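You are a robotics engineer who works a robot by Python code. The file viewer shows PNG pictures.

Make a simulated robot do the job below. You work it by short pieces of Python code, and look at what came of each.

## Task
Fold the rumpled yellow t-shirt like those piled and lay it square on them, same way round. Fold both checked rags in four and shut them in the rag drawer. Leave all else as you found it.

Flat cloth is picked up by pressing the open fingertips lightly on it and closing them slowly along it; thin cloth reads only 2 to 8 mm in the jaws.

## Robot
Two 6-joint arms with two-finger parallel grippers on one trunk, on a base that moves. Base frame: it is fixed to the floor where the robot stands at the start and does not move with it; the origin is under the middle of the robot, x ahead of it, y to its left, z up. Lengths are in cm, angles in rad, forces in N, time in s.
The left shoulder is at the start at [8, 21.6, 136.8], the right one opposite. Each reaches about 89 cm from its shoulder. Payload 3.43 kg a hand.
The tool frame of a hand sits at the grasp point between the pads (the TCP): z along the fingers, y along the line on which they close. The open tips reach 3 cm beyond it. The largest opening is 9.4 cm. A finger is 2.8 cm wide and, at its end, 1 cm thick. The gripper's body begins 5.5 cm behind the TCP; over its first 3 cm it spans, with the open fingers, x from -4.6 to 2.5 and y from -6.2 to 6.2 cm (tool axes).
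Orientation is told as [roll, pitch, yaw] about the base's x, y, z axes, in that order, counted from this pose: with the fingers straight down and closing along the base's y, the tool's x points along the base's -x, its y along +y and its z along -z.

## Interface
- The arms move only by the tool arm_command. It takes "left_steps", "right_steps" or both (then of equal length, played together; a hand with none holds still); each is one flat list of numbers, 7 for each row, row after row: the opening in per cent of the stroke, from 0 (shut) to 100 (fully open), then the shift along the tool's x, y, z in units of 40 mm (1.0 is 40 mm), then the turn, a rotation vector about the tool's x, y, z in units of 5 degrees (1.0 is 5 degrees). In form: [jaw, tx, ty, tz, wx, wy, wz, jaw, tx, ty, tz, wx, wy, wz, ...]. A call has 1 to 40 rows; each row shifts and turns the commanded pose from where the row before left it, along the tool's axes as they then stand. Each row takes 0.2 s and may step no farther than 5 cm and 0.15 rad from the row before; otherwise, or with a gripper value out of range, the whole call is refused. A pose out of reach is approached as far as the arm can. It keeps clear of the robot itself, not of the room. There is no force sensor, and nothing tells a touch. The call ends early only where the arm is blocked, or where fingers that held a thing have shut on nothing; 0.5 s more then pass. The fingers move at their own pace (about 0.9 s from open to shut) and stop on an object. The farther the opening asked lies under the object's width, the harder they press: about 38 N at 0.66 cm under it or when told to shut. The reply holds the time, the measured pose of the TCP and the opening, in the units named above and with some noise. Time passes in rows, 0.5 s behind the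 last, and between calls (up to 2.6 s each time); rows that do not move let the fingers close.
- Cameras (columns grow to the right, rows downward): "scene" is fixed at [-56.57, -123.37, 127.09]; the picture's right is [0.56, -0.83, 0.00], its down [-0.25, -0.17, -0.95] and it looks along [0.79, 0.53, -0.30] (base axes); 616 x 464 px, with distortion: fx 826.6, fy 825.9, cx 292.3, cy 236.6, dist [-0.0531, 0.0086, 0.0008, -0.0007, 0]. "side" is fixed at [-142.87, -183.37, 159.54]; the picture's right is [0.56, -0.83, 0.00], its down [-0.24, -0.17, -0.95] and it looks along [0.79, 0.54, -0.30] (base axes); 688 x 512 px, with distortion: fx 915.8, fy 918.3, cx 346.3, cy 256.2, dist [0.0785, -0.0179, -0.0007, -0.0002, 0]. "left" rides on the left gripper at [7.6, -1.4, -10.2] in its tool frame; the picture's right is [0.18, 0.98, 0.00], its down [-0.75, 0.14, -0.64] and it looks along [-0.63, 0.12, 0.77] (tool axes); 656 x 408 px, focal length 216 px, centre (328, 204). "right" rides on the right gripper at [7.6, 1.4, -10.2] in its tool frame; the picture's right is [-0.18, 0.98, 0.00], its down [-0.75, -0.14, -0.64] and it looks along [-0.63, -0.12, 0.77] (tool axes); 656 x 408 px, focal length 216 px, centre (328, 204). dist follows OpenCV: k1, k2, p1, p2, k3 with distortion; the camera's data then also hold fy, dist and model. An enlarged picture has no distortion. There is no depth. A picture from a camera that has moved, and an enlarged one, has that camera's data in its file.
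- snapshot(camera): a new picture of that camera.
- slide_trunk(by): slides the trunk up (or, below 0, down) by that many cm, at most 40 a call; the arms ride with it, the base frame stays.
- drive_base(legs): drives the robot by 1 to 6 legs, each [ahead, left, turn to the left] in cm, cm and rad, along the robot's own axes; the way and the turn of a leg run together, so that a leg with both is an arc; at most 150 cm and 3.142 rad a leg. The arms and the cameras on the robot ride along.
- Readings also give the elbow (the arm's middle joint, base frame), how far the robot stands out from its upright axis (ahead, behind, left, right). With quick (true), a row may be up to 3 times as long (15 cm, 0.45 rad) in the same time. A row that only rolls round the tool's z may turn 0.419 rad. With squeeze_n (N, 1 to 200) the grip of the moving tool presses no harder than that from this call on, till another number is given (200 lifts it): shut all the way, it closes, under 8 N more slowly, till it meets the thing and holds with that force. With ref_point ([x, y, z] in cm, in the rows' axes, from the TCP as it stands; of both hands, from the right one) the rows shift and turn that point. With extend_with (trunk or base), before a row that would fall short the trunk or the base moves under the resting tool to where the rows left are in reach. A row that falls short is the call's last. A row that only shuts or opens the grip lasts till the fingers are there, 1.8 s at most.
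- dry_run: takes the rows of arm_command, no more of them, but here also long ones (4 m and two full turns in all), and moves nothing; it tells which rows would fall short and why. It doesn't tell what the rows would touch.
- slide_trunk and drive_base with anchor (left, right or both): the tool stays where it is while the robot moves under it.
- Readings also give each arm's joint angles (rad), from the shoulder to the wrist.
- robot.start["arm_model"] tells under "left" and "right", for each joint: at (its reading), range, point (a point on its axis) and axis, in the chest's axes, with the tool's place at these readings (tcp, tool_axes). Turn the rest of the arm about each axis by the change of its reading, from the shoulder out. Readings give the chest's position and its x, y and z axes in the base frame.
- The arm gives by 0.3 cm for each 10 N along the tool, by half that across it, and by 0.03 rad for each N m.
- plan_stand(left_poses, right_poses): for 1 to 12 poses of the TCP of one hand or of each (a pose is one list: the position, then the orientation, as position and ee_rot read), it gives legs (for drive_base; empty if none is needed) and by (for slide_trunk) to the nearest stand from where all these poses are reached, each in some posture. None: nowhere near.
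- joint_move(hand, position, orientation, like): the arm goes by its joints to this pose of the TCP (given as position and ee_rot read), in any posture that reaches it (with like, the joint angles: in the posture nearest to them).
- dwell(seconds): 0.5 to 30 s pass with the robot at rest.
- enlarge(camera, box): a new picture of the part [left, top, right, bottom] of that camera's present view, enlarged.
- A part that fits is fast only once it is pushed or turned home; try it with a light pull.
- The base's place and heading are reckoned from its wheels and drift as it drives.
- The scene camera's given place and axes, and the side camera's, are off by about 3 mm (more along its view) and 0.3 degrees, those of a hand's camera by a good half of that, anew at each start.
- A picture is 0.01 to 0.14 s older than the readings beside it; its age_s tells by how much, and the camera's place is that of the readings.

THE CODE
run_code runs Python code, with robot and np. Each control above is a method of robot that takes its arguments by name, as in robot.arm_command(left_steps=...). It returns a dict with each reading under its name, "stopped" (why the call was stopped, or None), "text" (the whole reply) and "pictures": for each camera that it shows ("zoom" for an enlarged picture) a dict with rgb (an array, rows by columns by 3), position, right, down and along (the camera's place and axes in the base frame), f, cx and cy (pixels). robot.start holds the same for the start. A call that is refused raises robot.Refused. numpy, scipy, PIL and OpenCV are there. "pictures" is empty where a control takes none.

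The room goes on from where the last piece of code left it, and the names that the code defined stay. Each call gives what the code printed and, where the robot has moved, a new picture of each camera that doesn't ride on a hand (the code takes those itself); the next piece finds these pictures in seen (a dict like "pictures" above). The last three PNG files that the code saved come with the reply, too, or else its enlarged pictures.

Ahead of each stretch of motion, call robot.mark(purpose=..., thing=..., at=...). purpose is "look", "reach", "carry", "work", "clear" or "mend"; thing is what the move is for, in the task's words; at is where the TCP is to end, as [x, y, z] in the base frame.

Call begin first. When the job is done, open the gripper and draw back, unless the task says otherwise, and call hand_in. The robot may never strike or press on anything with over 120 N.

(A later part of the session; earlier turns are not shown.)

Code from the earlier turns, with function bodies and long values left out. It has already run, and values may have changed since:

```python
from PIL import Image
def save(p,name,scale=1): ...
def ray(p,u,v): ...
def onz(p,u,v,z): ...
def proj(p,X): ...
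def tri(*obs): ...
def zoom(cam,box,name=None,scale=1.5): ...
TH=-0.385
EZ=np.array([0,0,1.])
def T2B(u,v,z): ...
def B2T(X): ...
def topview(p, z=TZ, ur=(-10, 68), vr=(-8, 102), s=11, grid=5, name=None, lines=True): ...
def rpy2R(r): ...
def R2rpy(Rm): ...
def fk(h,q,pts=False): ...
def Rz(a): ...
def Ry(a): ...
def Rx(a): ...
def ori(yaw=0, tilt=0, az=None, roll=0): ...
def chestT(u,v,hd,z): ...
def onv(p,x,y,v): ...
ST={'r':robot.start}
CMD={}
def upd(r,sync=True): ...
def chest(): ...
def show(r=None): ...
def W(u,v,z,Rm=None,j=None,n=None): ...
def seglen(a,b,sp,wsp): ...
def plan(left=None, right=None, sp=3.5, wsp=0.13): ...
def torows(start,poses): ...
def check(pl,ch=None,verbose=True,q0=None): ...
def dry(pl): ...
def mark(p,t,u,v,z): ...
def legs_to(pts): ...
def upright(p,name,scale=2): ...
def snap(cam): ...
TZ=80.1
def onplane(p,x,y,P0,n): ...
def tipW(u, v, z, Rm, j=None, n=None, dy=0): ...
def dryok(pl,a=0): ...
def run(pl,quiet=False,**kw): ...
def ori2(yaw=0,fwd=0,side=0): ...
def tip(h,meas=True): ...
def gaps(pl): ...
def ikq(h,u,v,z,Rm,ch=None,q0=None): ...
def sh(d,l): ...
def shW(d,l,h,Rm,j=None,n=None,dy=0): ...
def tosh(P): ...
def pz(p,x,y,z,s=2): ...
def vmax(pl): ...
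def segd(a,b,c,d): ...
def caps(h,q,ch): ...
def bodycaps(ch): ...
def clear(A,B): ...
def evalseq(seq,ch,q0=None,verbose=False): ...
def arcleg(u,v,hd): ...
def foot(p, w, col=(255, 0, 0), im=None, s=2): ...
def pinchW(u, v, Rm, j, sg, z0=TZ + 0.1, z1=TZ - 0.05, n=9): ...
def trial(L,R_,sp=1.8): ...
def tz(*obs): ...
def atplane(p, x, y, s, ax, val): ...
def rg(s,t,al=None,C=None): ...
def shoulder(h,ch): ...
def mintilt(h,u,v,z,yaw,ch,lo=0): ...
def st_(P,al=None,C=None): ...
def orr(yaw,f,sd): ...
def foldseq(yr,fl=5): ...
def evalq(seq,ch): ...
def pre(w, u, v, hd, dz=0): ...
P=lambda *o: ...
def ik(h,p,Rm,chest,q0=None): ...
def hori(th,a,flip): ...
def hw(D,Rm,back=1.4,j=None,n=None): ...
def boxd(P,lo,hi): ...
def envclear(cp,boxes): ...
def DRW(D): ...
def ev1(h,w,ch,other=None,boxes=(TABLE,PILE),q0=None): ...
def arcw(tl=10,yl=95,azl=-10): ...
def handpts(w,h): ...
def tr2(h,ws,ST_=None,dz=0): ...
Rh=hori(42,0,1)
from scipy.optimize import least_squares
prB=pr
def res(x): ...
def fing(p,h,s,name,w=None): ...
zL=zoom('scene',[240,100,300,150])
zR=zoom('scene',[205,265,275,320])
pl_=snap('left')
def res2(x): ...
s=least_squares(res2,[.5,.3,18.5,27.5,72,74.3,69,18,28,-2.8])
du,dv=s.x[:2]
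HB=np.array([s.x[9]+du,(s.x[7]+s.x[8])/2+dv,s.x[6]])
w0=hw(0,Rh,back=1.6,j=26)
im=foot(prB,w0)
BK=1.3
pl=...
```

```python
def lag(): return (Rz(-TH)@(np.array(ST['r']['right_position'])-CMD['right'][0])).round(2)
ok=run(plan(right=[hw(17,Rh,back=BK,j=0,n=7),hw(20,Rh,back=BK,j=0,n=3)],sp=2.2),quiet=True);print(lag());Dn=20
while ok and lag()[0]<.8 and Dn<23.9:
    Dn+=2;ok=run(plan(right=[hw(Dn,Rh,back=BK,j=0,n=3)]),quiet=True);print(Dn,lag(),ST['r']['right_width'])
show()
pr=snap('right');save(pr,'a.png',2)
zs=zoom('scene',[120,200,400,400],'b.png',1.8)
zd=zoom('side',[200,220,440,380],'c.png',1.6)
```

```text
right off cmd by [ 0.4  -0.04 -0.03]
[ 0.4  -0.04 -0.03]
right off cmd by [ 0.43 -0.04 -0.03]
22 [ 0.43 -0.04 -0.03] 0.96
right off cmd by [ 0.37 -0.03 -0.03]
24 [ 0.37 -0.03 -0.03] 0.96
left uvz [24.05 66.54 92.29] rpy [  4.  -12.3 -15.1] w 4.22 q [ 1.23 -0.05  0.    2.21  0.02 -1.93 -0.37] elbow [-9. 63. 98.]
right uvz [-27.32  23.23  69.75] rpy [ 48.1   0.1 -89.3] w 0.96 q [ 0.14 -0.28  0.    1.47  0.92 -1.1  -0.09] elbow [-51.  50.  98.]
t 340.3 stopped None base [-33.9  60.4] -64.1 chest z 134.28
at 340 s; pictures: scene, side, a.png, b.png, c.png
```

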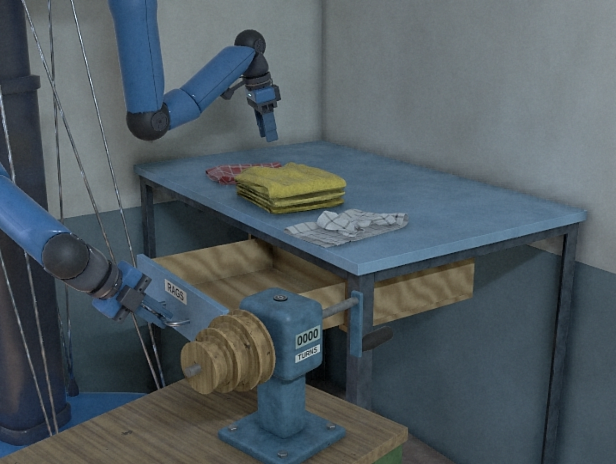

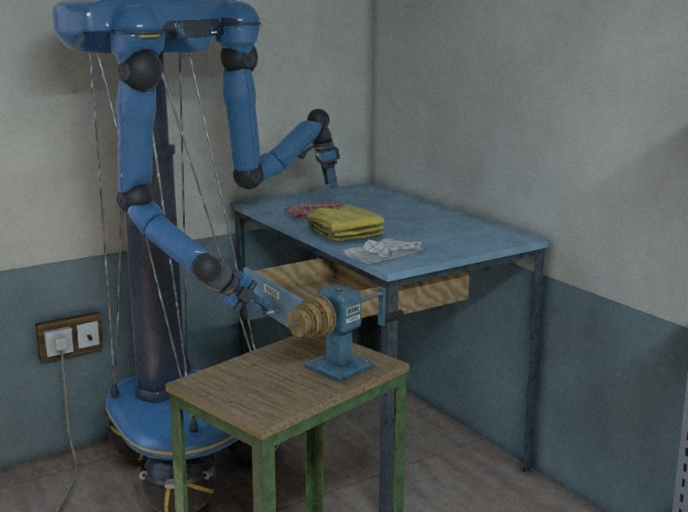

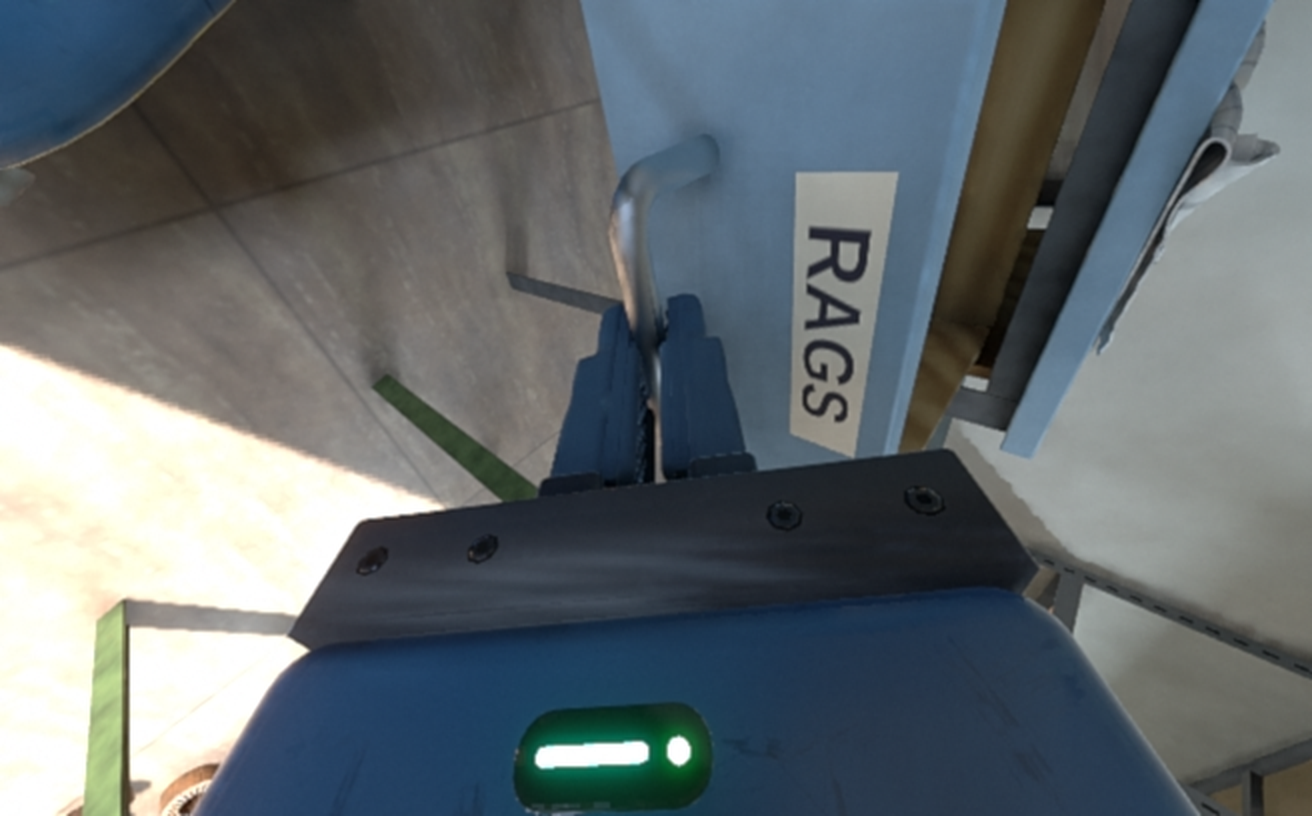

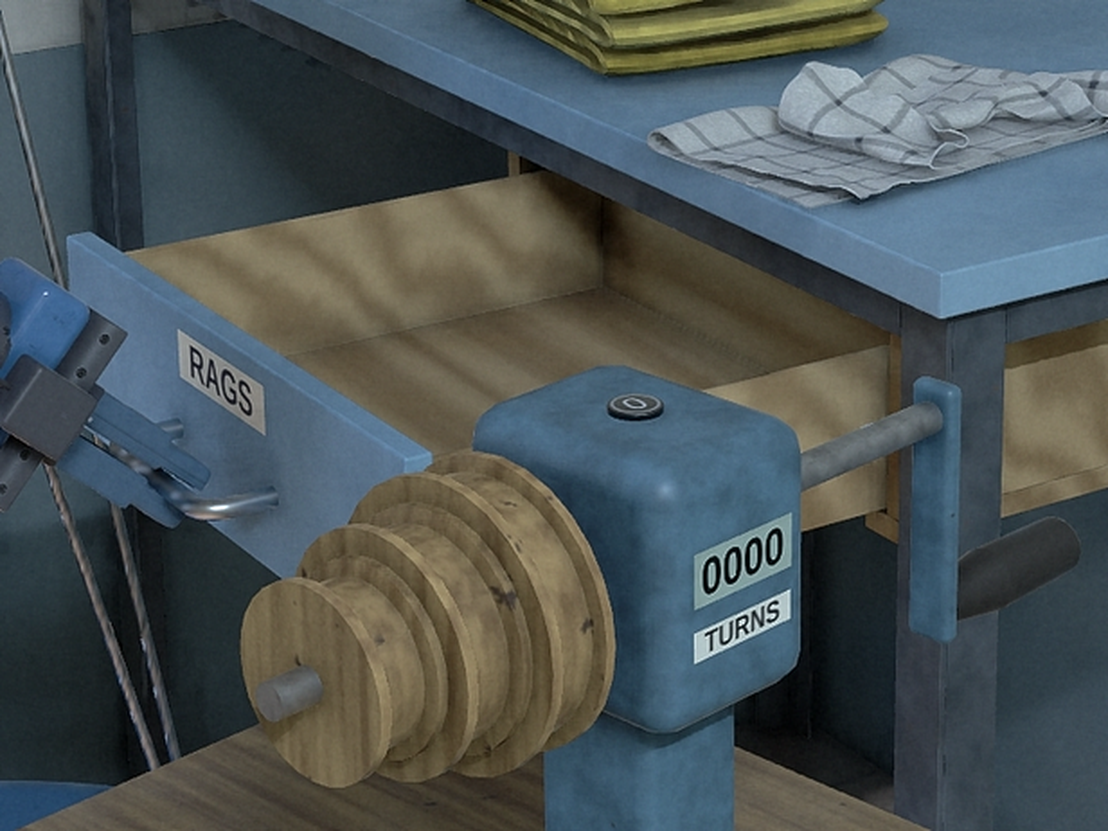

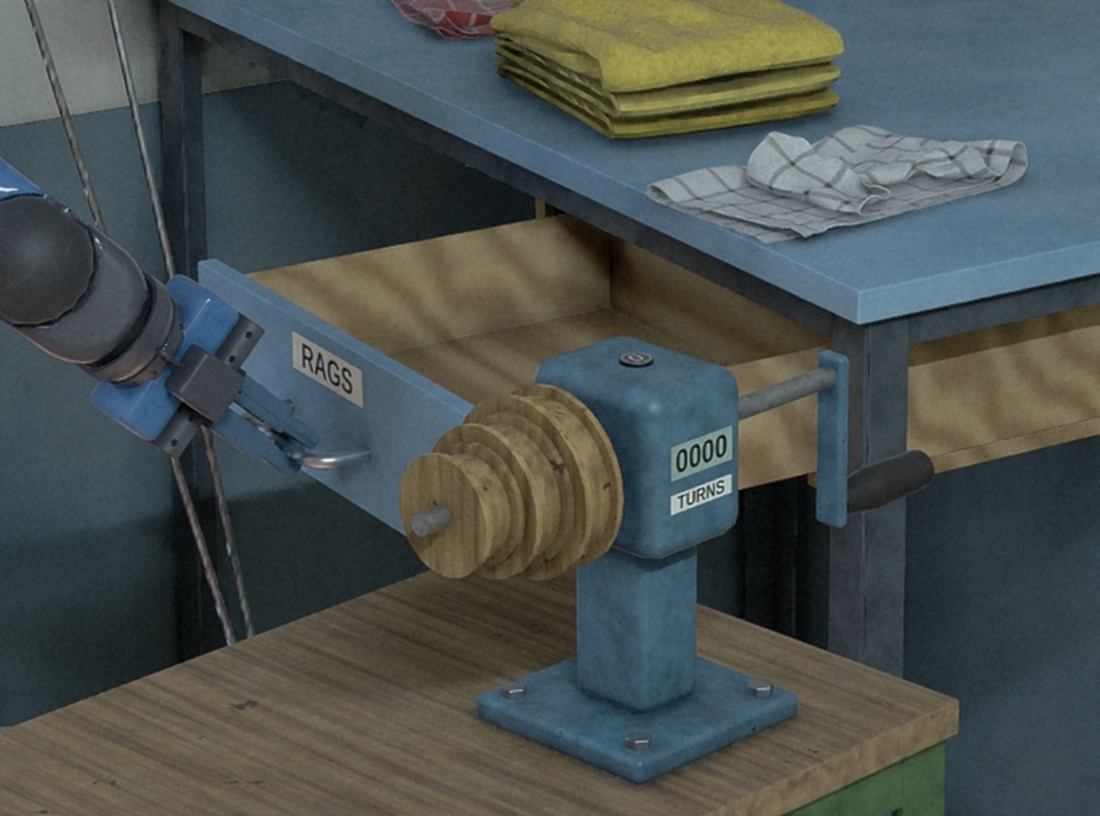

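```python
print('front panel TL outer',atplane(zs,68,237,1.8,1,40.6),'TL inner',atplane(zs,92,232,1.8,1,40.6),'TR outer',atplane(zs,405,461,1.8,1,5.6),'TR inner',atplane(zs,431,455,1.8,1,5.6))
for v in(37.5,38.5):
    print(v,'floor back-left',atplane(zs,603,287,1.8,1,v),'floor left front',atplane(zs,287,356,1.8,1,v),'wall top front',atplane(zs,128,256,1.8,1,v),'wall top back',atplane(zs,545,173,1.8,1,v))
print('right wall top',atplane(zs,700,393,1.8,1,7.),atplane(zs,888,348,1.8,1,7.),'bottom',atplane(zs,802,533,1.8,1,7.))
print('tri',tz((zs,603,287,1.8),(zd,610,307,1.6)))
print('back right top inner',tz((pr,980,326,2),(zs,888,345,1.8)), atplane(pr,980,326,2,2,73.),atplane(pr,940,316,2,2,66.))
```

```text
front panel TL outer [-23.6  40.6  74.5] TL inner [-22.3  40.6  74.6] TR outer [-23.8   5.6  74.5] TR inner [-22.6   5.6  74.5]
37.5 floor back-left [ 6.3 37.5 66.9] floor left front [-13.2  37.5  66.9] wall top front [-21.8  37.5  74.1] wall top back [ 2.6 37.5 74.1]
38.5 floor back-left [ 6.9 38.5 66.5] floor left front [-12.7  38.5  66.5] wall top front [-21.3  38.5  73.7] wall top back [ 3.2 38.5 73.7]
right wall top [-8.   7.  73.7] [ 2.6  7.  73.6] bottom [-2.2  7.  65.4]
tri (array([7.000e-02, 2.748e+01, 7.102e+01]), array([0.13, 0.13]))
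back right top inner (array([ 4.33,  9.21, 73.24]), array([0.52, 0.52])) [11.4  5.5 73. ] [31. -5. 66.]
at 340 s; pictures: none, as the robot has not moved
```

```python
ok=True
while ok and lag()[0]<.7 and Dn<26.9:
    Dn+=1;ok=run(plan(right=[hw(Dn,Rh,back=BK,j=0,n=1)]),quiet=True);print(Dn,lag(),ST['r']['right_width'])
show();pr=snap('right');save(pr,'a.png',2)
```

```text
right off cmd by [ 0.4  -0.03 -0.03]
25 [ 0.4  -0.03 -0.03] 0.96
right off cmd by [ 0.38 -0.03 -0.03]
26 [ 0.38 -0.03 -0.03] 0.96
right off cmd by [ 0.91 -0.03 -0.02]
27 [ 0.91 -0.03 -0.02] 0.96
left uvz [24.28 66.62 92.16] rpy [  3.9 -12.2 -15.1] w 4.22 q [ 1.23 -0.05  0.    2.21  0.02 -1.93 -0.37] elbow [-9. 63. 98.]
right uvz [-29.79  23.23  69.76] rpy [ 48.4   0.1 -89.3] w 0.96 q [ 0.26 -0.29  0.    1.48  0.92 -1.19 -0.18] elbow [-51.  51.  98.]
t 342.0 stopped None base [-33.9  60.5] -63.9 chest z 134.28
at 342 s; pictures: scene, side, a.png
```

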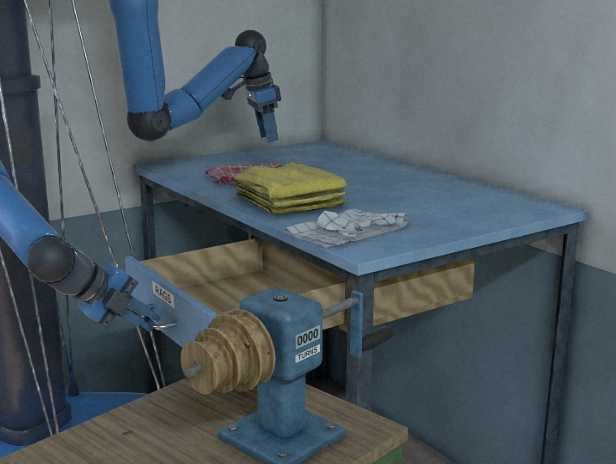

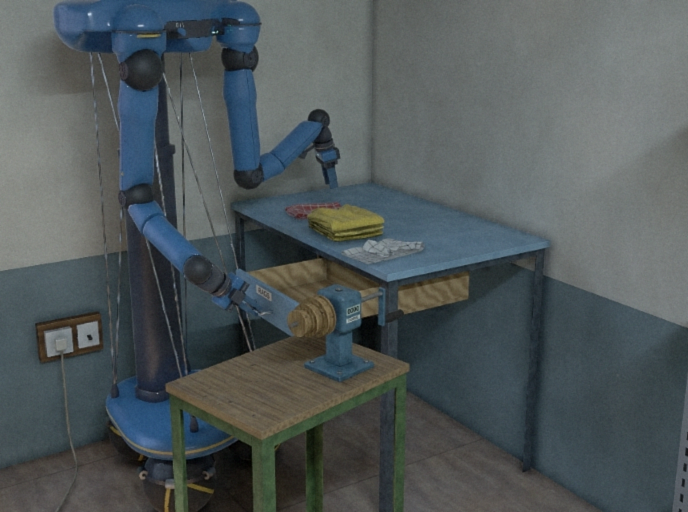

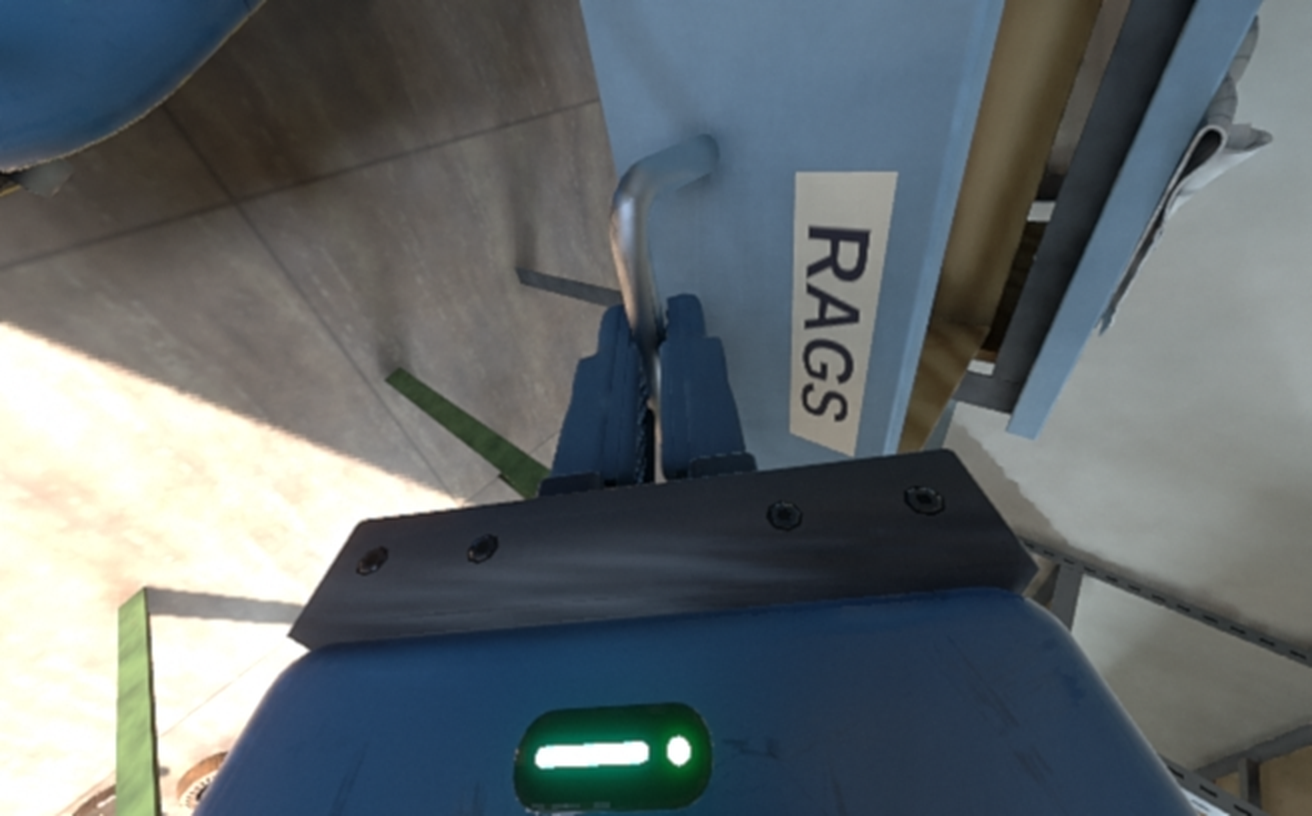

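```python
DO=26.0
Re=ori(-82,50,8);JE=80
def up(u,v,z,Rm,j,n=None): return tipW(u,v,z,Rm,j=j,n=n,dy=j*.047)
mark('clear','rag drawer',-32,23,74)
ok=run(plan(right=[hw(26.0,Rh,back=BK,j=0,n=1),hw(26.0,Rh,back=BK,j=30,n=2),dict(p=None,R=None,j=30,n=1)]),quiet=True)
Rr=[hw(26,Rh,back=4.2,j=30),tipW(-29.5,22.5,77.5,Rh,j=30),tipW(-24,21,81.5,ori(-88,48,2),j=36),up(-8,17,83.5,Re,65),up(2.8,16.2,82.6,Re,JE)]
pl=plan(right=Rr,sp=3.6)
mark('mend','white checked rag',-1,16,81)
if ok and check(pl) and run(pl):
    pr=snap('right');save(pr,'a.png',2)
    topview(pr,TZ+.2,(-4,26),(4,28),36,2,'b.png')
    zs=zoom('scene',[250,190,410,300],'c.png',1.8)
```

```text
right 14 rows; bad [] .. [] maxjump 0.13 qmin [-0.36 -0.38  1.26  0.77 -1.43 -0.16] qmax [ 0.34  0.26  1.94  0.88 -1.04  0.43] elbow zmin 98.0 umin -52.0
left uvz [23.96 66.5  92.35] rpy [  4.  -12.4 -15.2] w 4.22 q [ 1.23 -0.05  0.    2.21  0.02 -1.93 -0.37] elbow [-9. 63. 98.]
right uvz [-1.77 15.52 81.61] rpy [ 49.9   0.1 -82.2] w 7.56 q [-0.36  0.26  0.    1.26  0.77 -1.03  0.44] elbow [-40.  35. 100.]
t 347.1 stopped None base [-33.9  60.4] -64.1 chest z 134.28
at 347 s; pictures: scene, side, a.png, b.png, c.png
```

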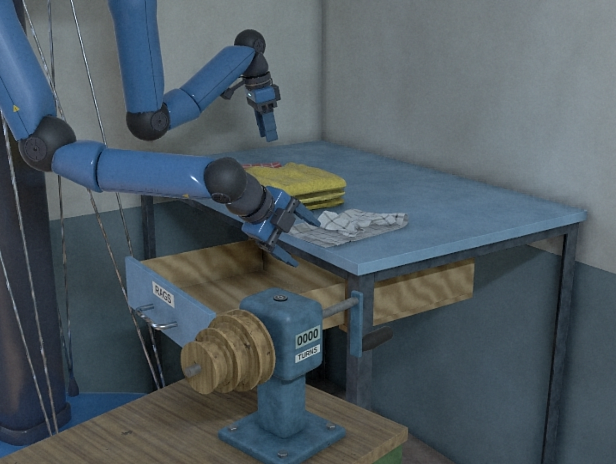

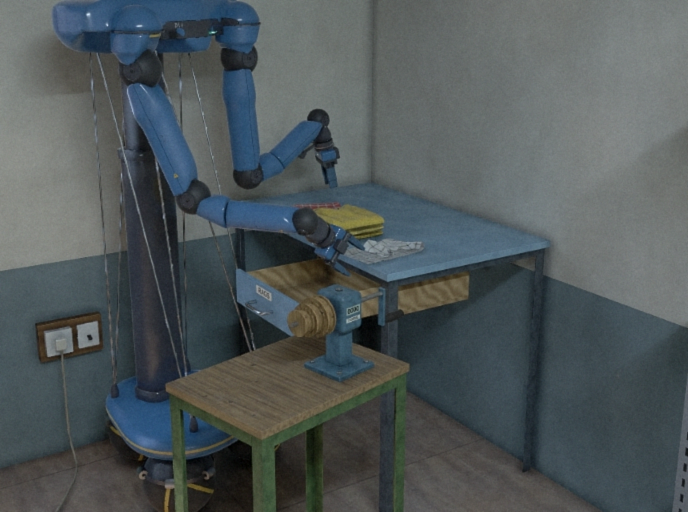

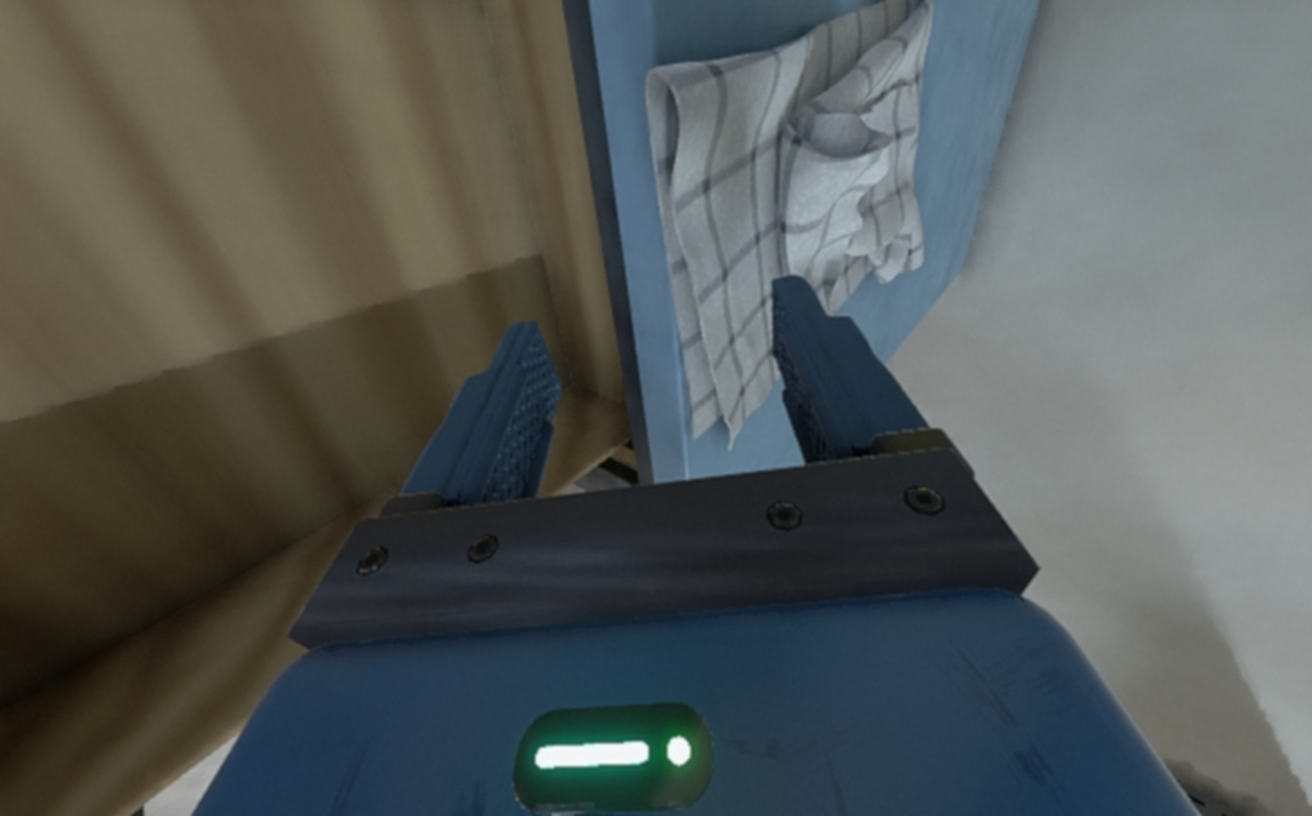

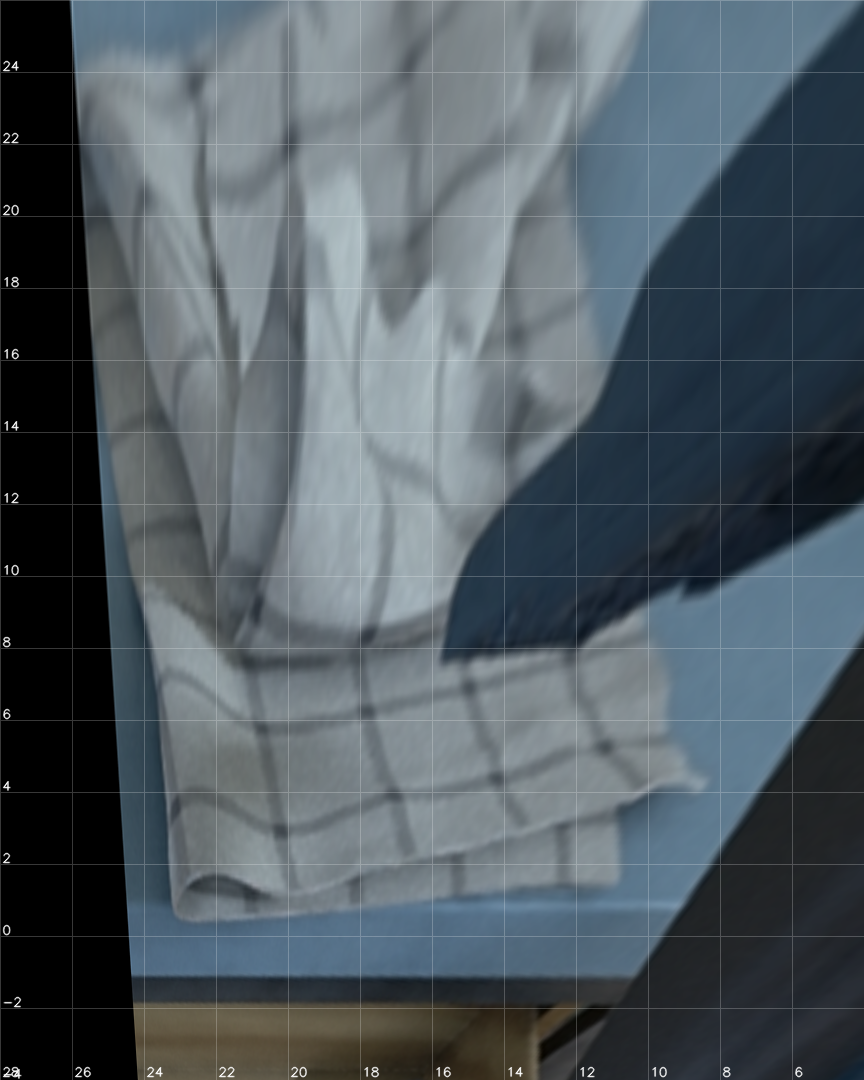

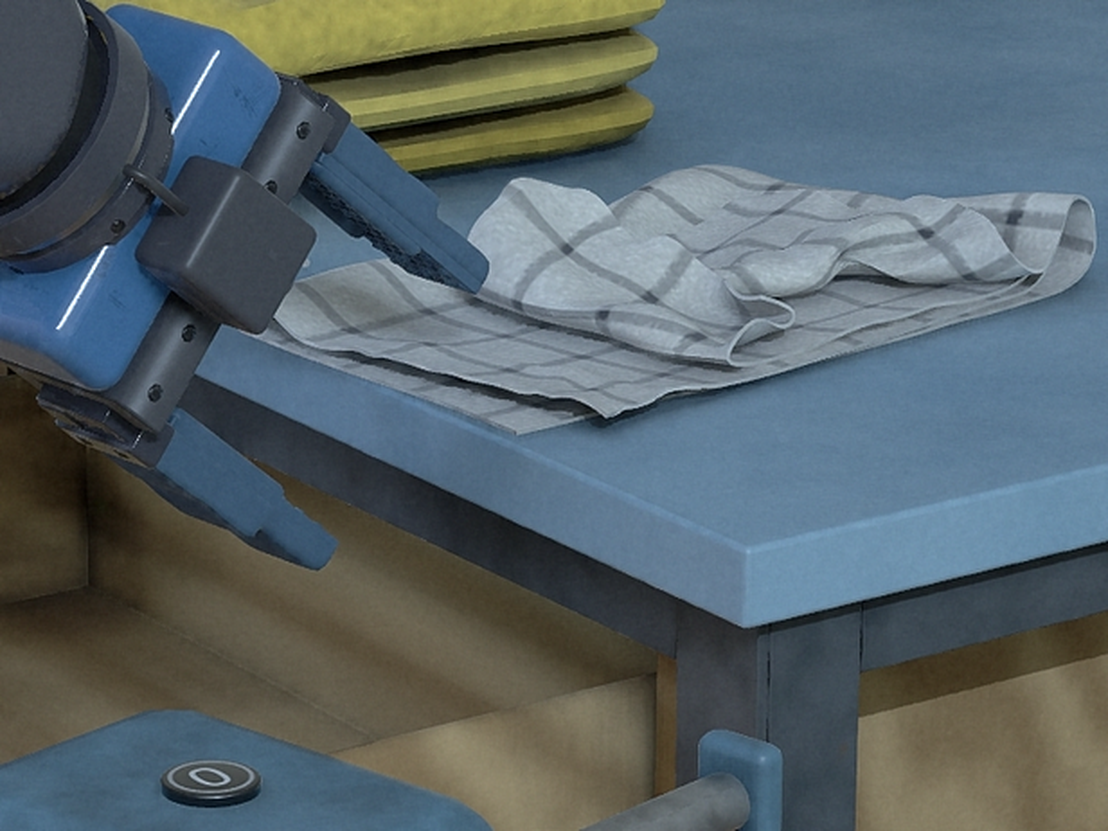

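```python
Rg=[up(4.5,17.1,81.2,Re,JE,n=2),up(4.6,17.15,TZ+.05,Re,JE,n=2),dict(p=None,R=None,j=None,n=1),up(1.5,16.7,TZ+.05,Re,40,n=6)]
pl=plan(right=Rg,sp=2)
print([B2T(P+Q@np.array([0,-j*.047,3])).round(1).tolist() for P,Q,j in pl['right'][3:]])
if check(pl) and run(pl):
    zr=zoom('right',[220,0,480,260],'a.png',2)
    zs=zoom('scene',[250,190,410,300],'c.png',1.8)
```

```text
[[-0.2, 16.5, 74.4], [-0.2, 16.5, 74.4], [-0.3, 16.5, 74.9], [-0.4, 16.4, 75.3], [-0.5, 16.4, 75.8], [-0.7, 16.4, 76.3], [-0.8, 16.4, 76.8], [-0.9, 16.4, 77.3]]
right 11 rows; bad [] .. [] maxjump 0.04 qmin [-0.4   0.25  1.13  0.78 -1.01  0.39] qmax [-0.37  0.3   1.24  0.8  -0.94  0.42] elbow zmin 100.0 umin -40.0
left uvz [23.99 66.5  92.33] rpy [  4.  -12.3 -15.2] w 4.22 q [ 1.23 -0.05  0.    2.21  0.02 -1.93 -0.37] elbow [-9. 63. 98.]
right uvz [-1.82 16.12 80.63] rpy [ 50.5   0.1 -82.2] w 3.78 q [-0.37  0.25  0.    1.24  0.79 -1.    0.41] elbow [-40.  35. 100.]
t 349.8 stopped None base [-33.9  60.4] -64.1 chest z 134.28
at 350 s; pictures: scene, side, a.png, c.png
```

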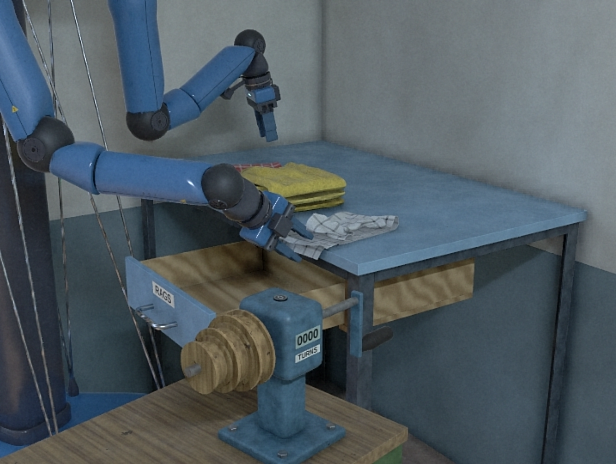

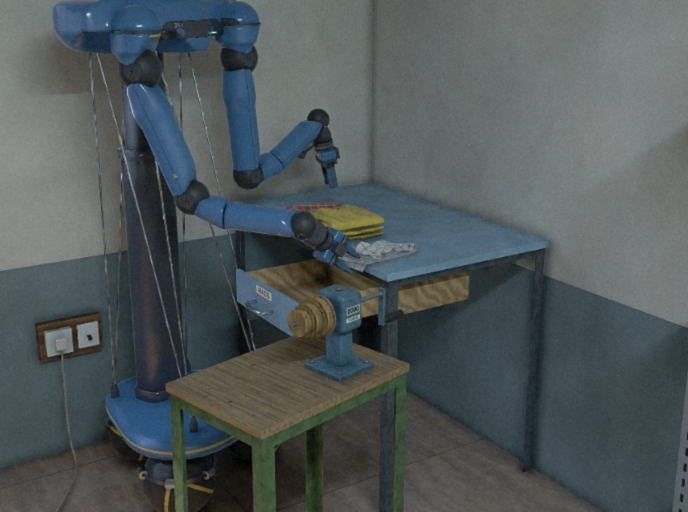

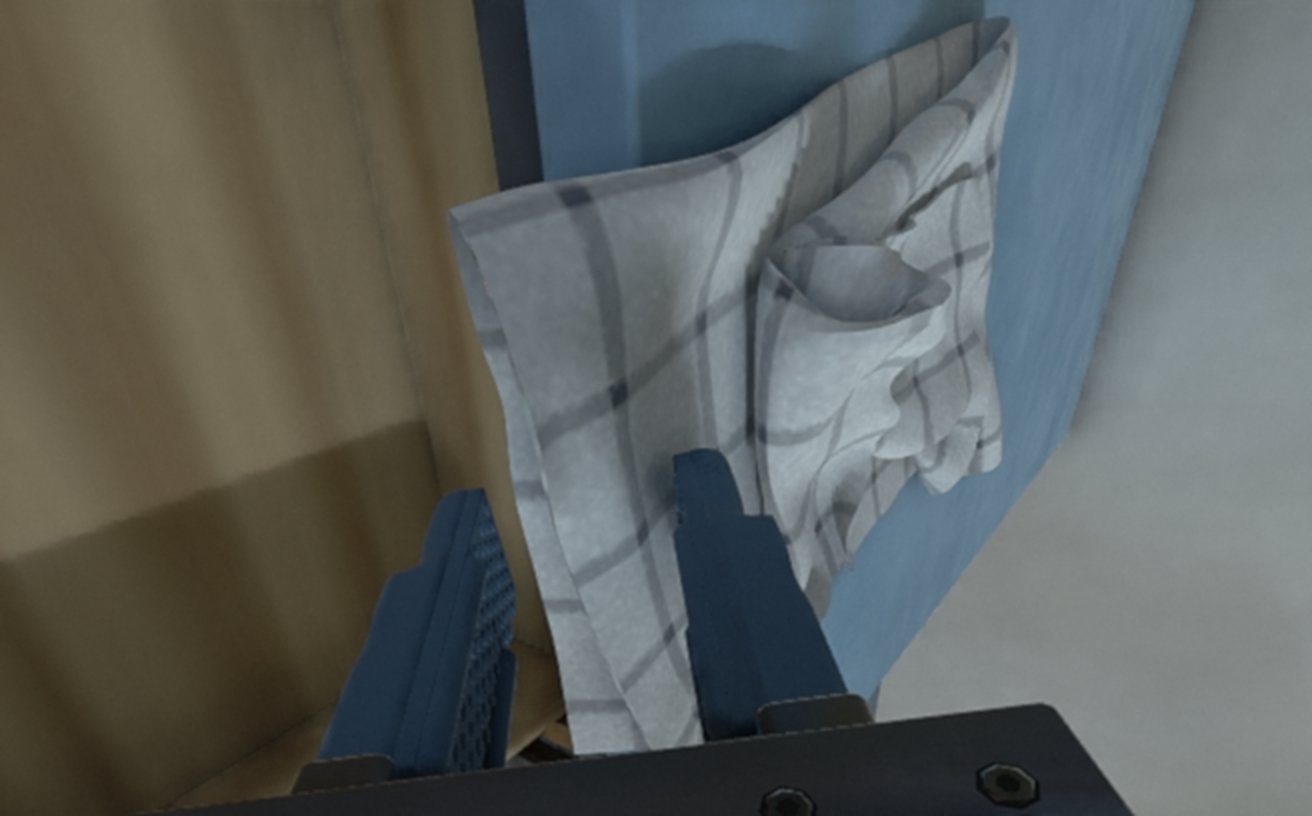

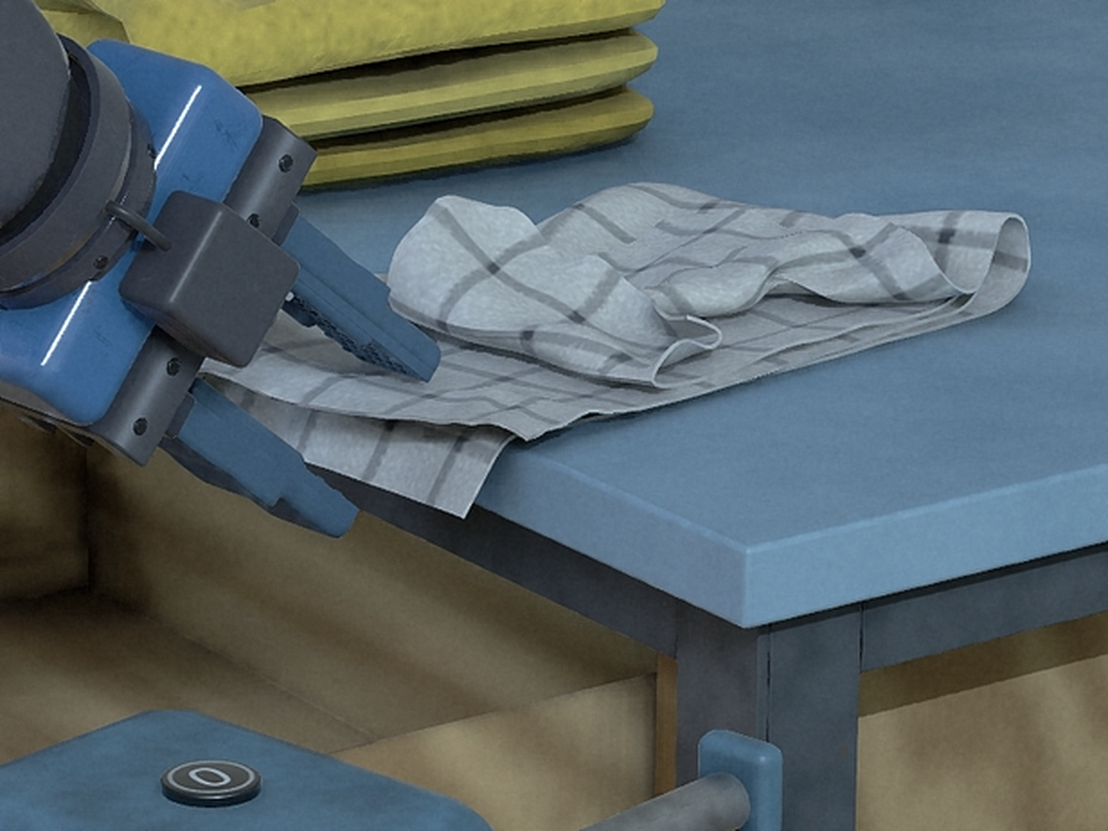

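```python
Re2=ori(-82,66,8)
Rg=[up(1.35,16.7,TZ+.05,Re2,33,n=3),up(.75,16.6,TZ+.05,Re2,13,n=4),up(.35,16.55,TZ+.25,Re2,0,n=3),dict(p=None,R=None,j=0,n=2)]
pl=plan(right=Rg,sp=2)
print([B2T(P+Q@np.array([0,-j*.047,3])).round(1).tolist() for P,Q,j in pl['right']])
if check(pl) and run(pl):
    zr=zoom('right',[220,0,480,260],'a.png',2)
    zs=zoom('scene',[250,190,410,300],'c.png',1.8)
```

```text
[[-0.5, 16.4, 77.2], [-0.2, 16.5, 77.3], [0.1, 16.5, 77.3], [0.1, 16.5, 77.7], [0.2, 16.5, 78.2], [0.2, 16.5, 78.6], [0.3, 16.5, 79.0], [0.3, 16.5, 79.5], [0.3, 16.5, 79.9], [0.3, 16.6, 80.4], [0.3, 16.6, 80.4], [0.3, 16.6, 80.4]]
right 12 rows; bad [] .. [] maxjump 0.17 qmin [-0.35  0.21  1.08  0.92 -0.96 -0.  ] qmax [-0.3   0.24  1.2   1.24 -0.9   0.29] elbow zmin 100.0 umin -42.0
left uvz [23.99 66.5  92.35] rpy [  4.  -12.3 -15.2] w 4.22 q [ 1.23 -0.05  0.    2.21  0.02 -1.93 -0.37] elbow [-9. 63. 98.]
right uvz [-2.25 16.18 81.47] rpy [ 66.1   0.1 -82.2] w 0.36 q [-0.3   0.21  0.    1.16  1.2  -0.92  0.07] elbow [-42.  36. 100.]
t 352.3 stopped None base [-33.9  60.4] -64.1 chest z 134.28
at 352 s; pictures: scene, side, a.png, c.png
```

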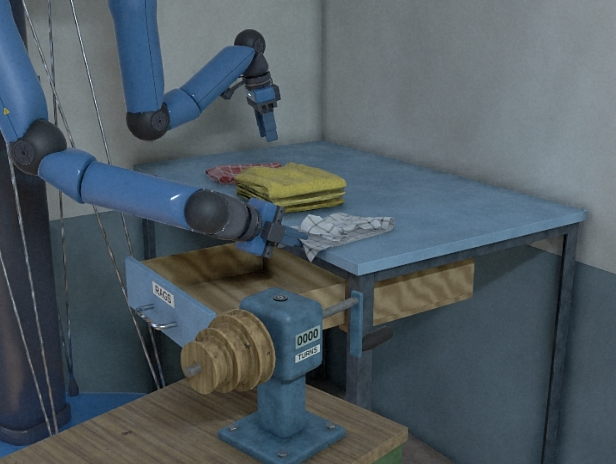

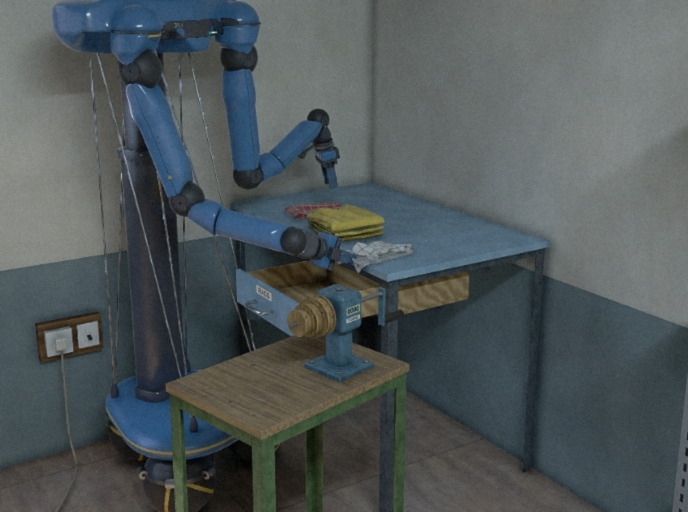

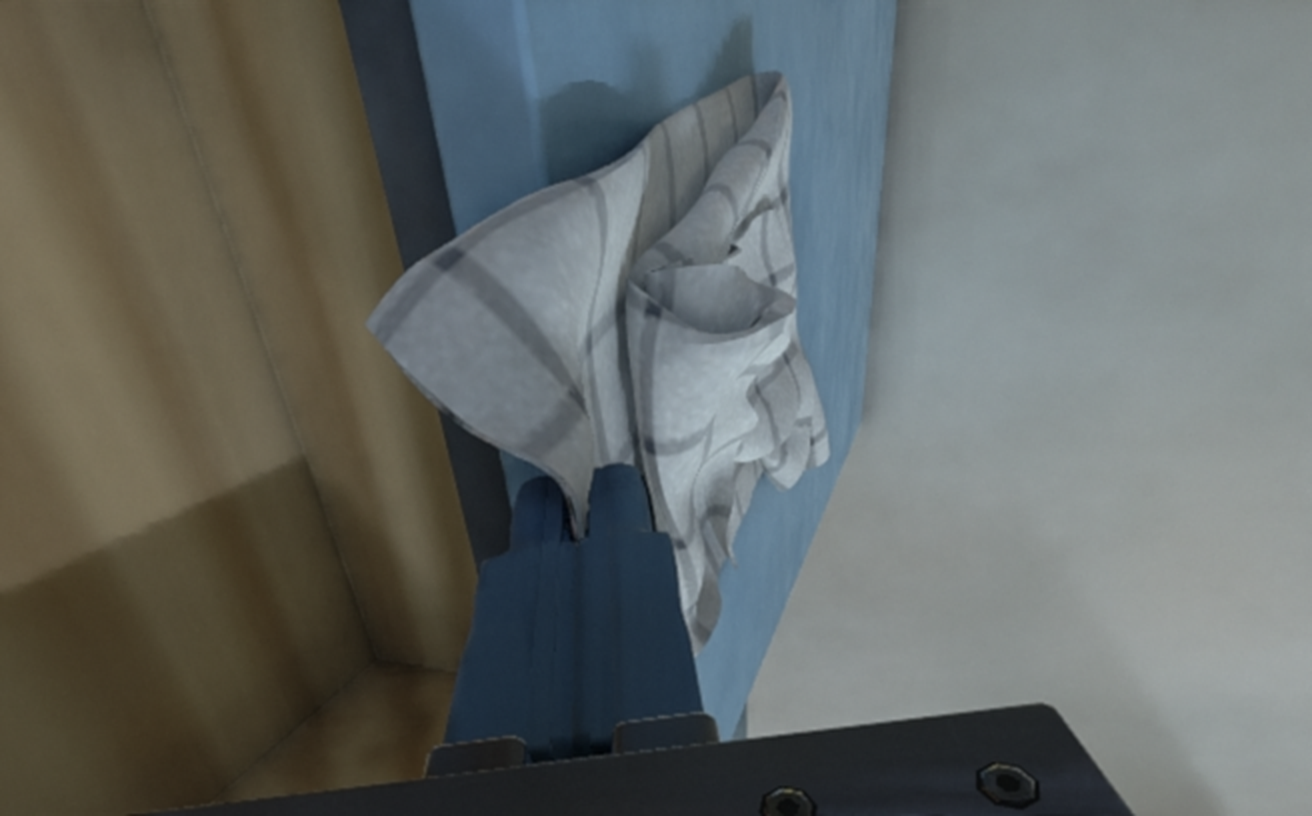

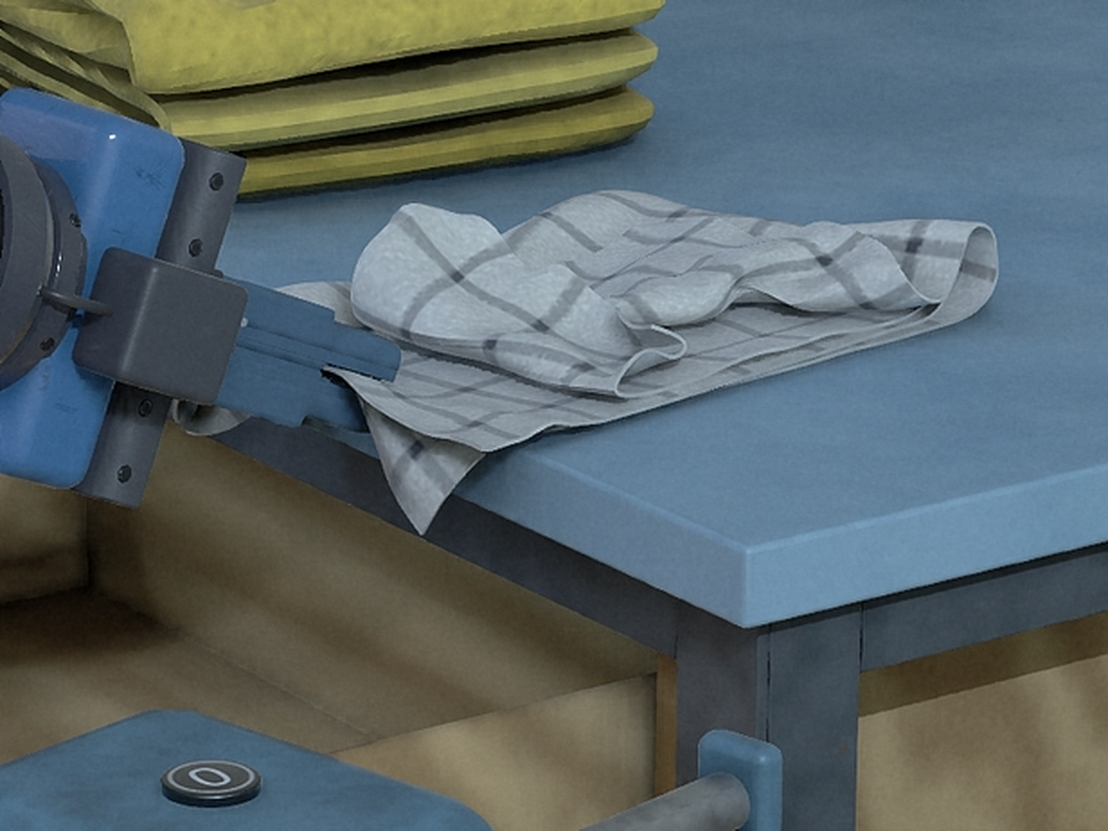

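```python
V0=15.6
def Wt(u,z,t,az=0,yaw=-90,v=V0): return tipW(u,v,z,ori(yaw,t,az),j=0)
lift=[Wt(0,88,58,6,-83,16.5),Wt(-1.5,100,52,2,-86,16.3),Wt(-5,112,48,-5,-88,16),Wt(-11,115,48,-12),Wt(-17,110,44,-20)]
lay=[Wt(-21,106.5,42,-22),Wt(-20.5,104,40,-20),Wt(-12,96,32,-10),Wt(-3,87,24,-5),Wt(-5,81,18,0),Wt(-11,76,12,0),Wt(-16,71,9,0),Wt(-18.5,68.4,8,0)]
b=B2T(np.r_[ST['r']['robot x, y, heading'][:2],0]);hd=np.degrees(ST['r']['robot x, y, heading'][2]-TH)
for cz in(134.3,141):
    ch=chestT(b[0],b[1],hd,cz);q=np.array(ST['r']['right_joint angles']);print(cz)
    for w in lift+lay:
        print('  ',B2T(w['p']).round(0),ev1('right',w,ch,q0=q));q,e=ik('right',w['p'],w['R'],ch,q)
    ws=[dict(w,p=w['p']-EZ*(cz-134.28)) for w in lift+lay]
    print(tr2('right',ws))
```

```text
134.3
   [-3. 16. 90.] 0.0 [-0.34, 0.18, 1.54, 0.82, -1.1, 0.53] body 2.0 env 17.2
   [ -4.  16. 102.] 0.0 [-0.36, 0.25, 1.91, 0.6, -1.45, 0.89] body 2.8 env 28.2
   [ -7.  16. 114.] 0.0 [-0.35, 0.42, 2.17, 0.5, -1.84, 1.1] body 7.0 env 35.9
   [-13.  16. 117.] 0.0 [-0.27, 0.41, 2.36, 0.51, -1.99, 1.12] body 7.6 env 38.7
   [-19.  16. 112.] 0.0 [-0.2, 0.22, 2.47, 0.42, -1.98, 0.97] body 4.0 env 41.1
   [-23.  16. 109.] 0.0 [-0.11, 0.09, 2.51, 0.43, -1.94, 0.86] body 3.3 env 43.4
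   [-22.  16. 106.] 0.0 [-0.13, 0.06, 2.45, 0.42, -1.9, 0.84] body 3.1 env 41.8
   [-14.  16.  99.] 0.0 [-0.32, 0.16, 2.08, 0.32, -1.76, 0.91] body 2.0 env 31.4
   [-4. 16. 90.] 0.0 [-0.48, 0.33, 1.59, 0.21, -1.55, 0.97] body 3.2 env 19.3
   [-6. 16. 84.] 0.0 [-0.47, 0.33, 1.43, 0.19, -1.5, 0.94] body 3.2 env 14.8
   [-12.  16.  79.] 0.0 [-0.42, 0.24, 1.42, 0.13, -1.49, 0.88] body 2.0 env 14.5
   [-16.  16.  74.] 0.0 [-0.36, 0.17, 1.36, 0.11, -1.42, 0.81] body 1.7 env 15.8
   [-19.  16.  71.] 0.0 [-0.33, 0.14, 1.32, 0.1, -1.36, 0.77] body 1.8 env 17.3
(True, '')
141
   [-3. 16. 90.] 0.0 [-0.34, 0.19, 1.32, 0.92, -0.96, 0.33] body 2.5 env 17.2
   [ -4.  16. 102.] 0.0 [-0.36, 0.18, 1.77, 0.63, -1.28, 0.78] body 2.2 env 28.2
   [ -7.  16. 114.] 0.0 [-0.35, 0.28, 2.11, 0.49, -1.66, 1.0] body 3.9 env 38.9
   [-13.  16. 117.] 0.0 [-0.27, 0.23, 2.31, 0.47, -1.79, 1.01] body 3.9 env 42.1
   [-19.  16. 112.] 0.0 [-0.2, 0.05, 2.4, 0.39, -1.74, 0.86] body 3.0 env 43.4
   [-23.  16. 109.] 0.0 [-0.11, -0.07, 2.41, 0.4, -1.69, 0.75] body 3.6 env 43.6
   [-22.  16. 106.] 0.0 [-0.13, -0.08, 2.34, 0.4, -1.66, 0.74] body 3.5 env 41.8
   [-14.  16.  99.] 0.0 [-0.32, 0.08, 1.96, 0.31, -1.56, 0.85] body 2.1 env 31.4
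   [-4. 16. 90.] 0.0 [-0.48, 0.3, 1.41, 0.22, -1.36, 0.93] body 2.9 env 19.3
   [-6. 16. 84.] 0.0 [-0.47, 0.33, 1.21, 0.19, -1.29, 0.9] body 3.8 env 14.8
   [-12.  16.  79.] 0.0 [-0.42, 0.27, 1.16, 0.14, -1.27, 0.85] body 2.9 env 14.5
   [-16.  16.  74.] 0.0 [-0.36, 0.23, 1.06, 0.12, -1.18, 0.78] body 2.8 env 15.8
   [-19.  16.  71.] 0.0 [-0.33, 0.22, 0.99, 0.11, -1.11, 0.74] body 3.0 env 17.3
(True, '')
at 352 s; pictures: scene, side
```

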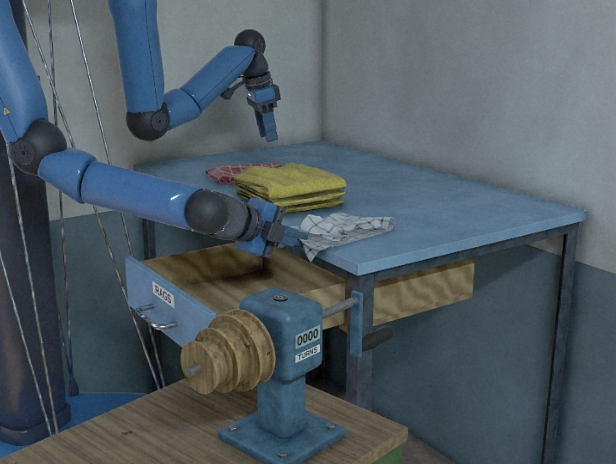

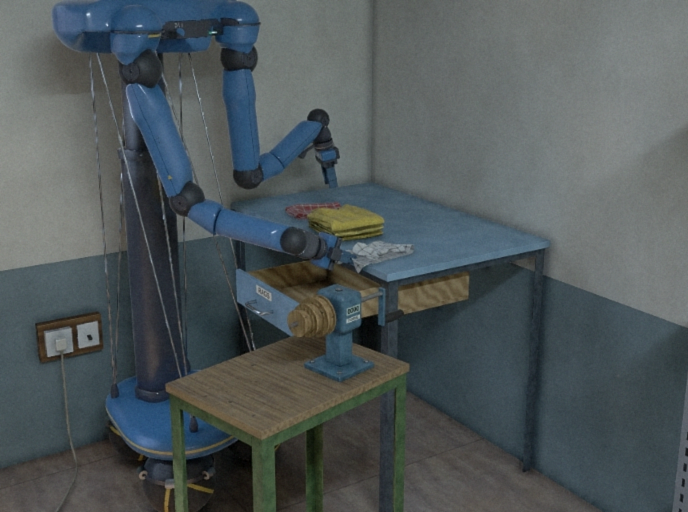

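```python
lift=[Wt(0,88,60,6,-83,16.5),Wt(-1.5,100,55,2,-86,16.3),Wt(-4.5,112,53,-2,-88,16),Wt(-11,115,54,-6)]
mark('mend','white checked rag',*B2T(lift[-1]['p']))
pl=plan(right=lift,sp=2.8)
if check(pl) and run(pl):
    pr=snap('right');save(pr,'a.png',2)
    zs=zoom('scene',[130,20,430,300],'b.png',2)
    zd=zoom('side',[220,90,440,300],'c.png',1.8)
```

```text
right 16 rows; bad [] .. [] maxjump 0.16 qmin [-0.34  0.16  1.31  0.6  -1.88  0.23] qmax [-0.19  0.38  2.35  1.07 -0.97  1.13] elbow zmin 99.0 umin -43.0
left uvz [23.98 66.48 92.35] rpy [  4.  -12.3 -15.2] w 4.22 q [ 1.23 -0.05  0.    2.21  0.02 -1.93 -0.37] elbow [-9. 63. 98.]
right uvz [-13.34  15.77 116.65] rpy [ 54.   -4.6 -92.5] w 0.32 q [-0.19  0.35  0.    2.35  0.67 -1.87  1.14] elbow [-40.  31. 102.]
t 356.0 stopped None base [-33.9  60.4] -64.1 chest z 134.28
at 358 s; pictures: scene, side, a.png, b.png, c.png
```

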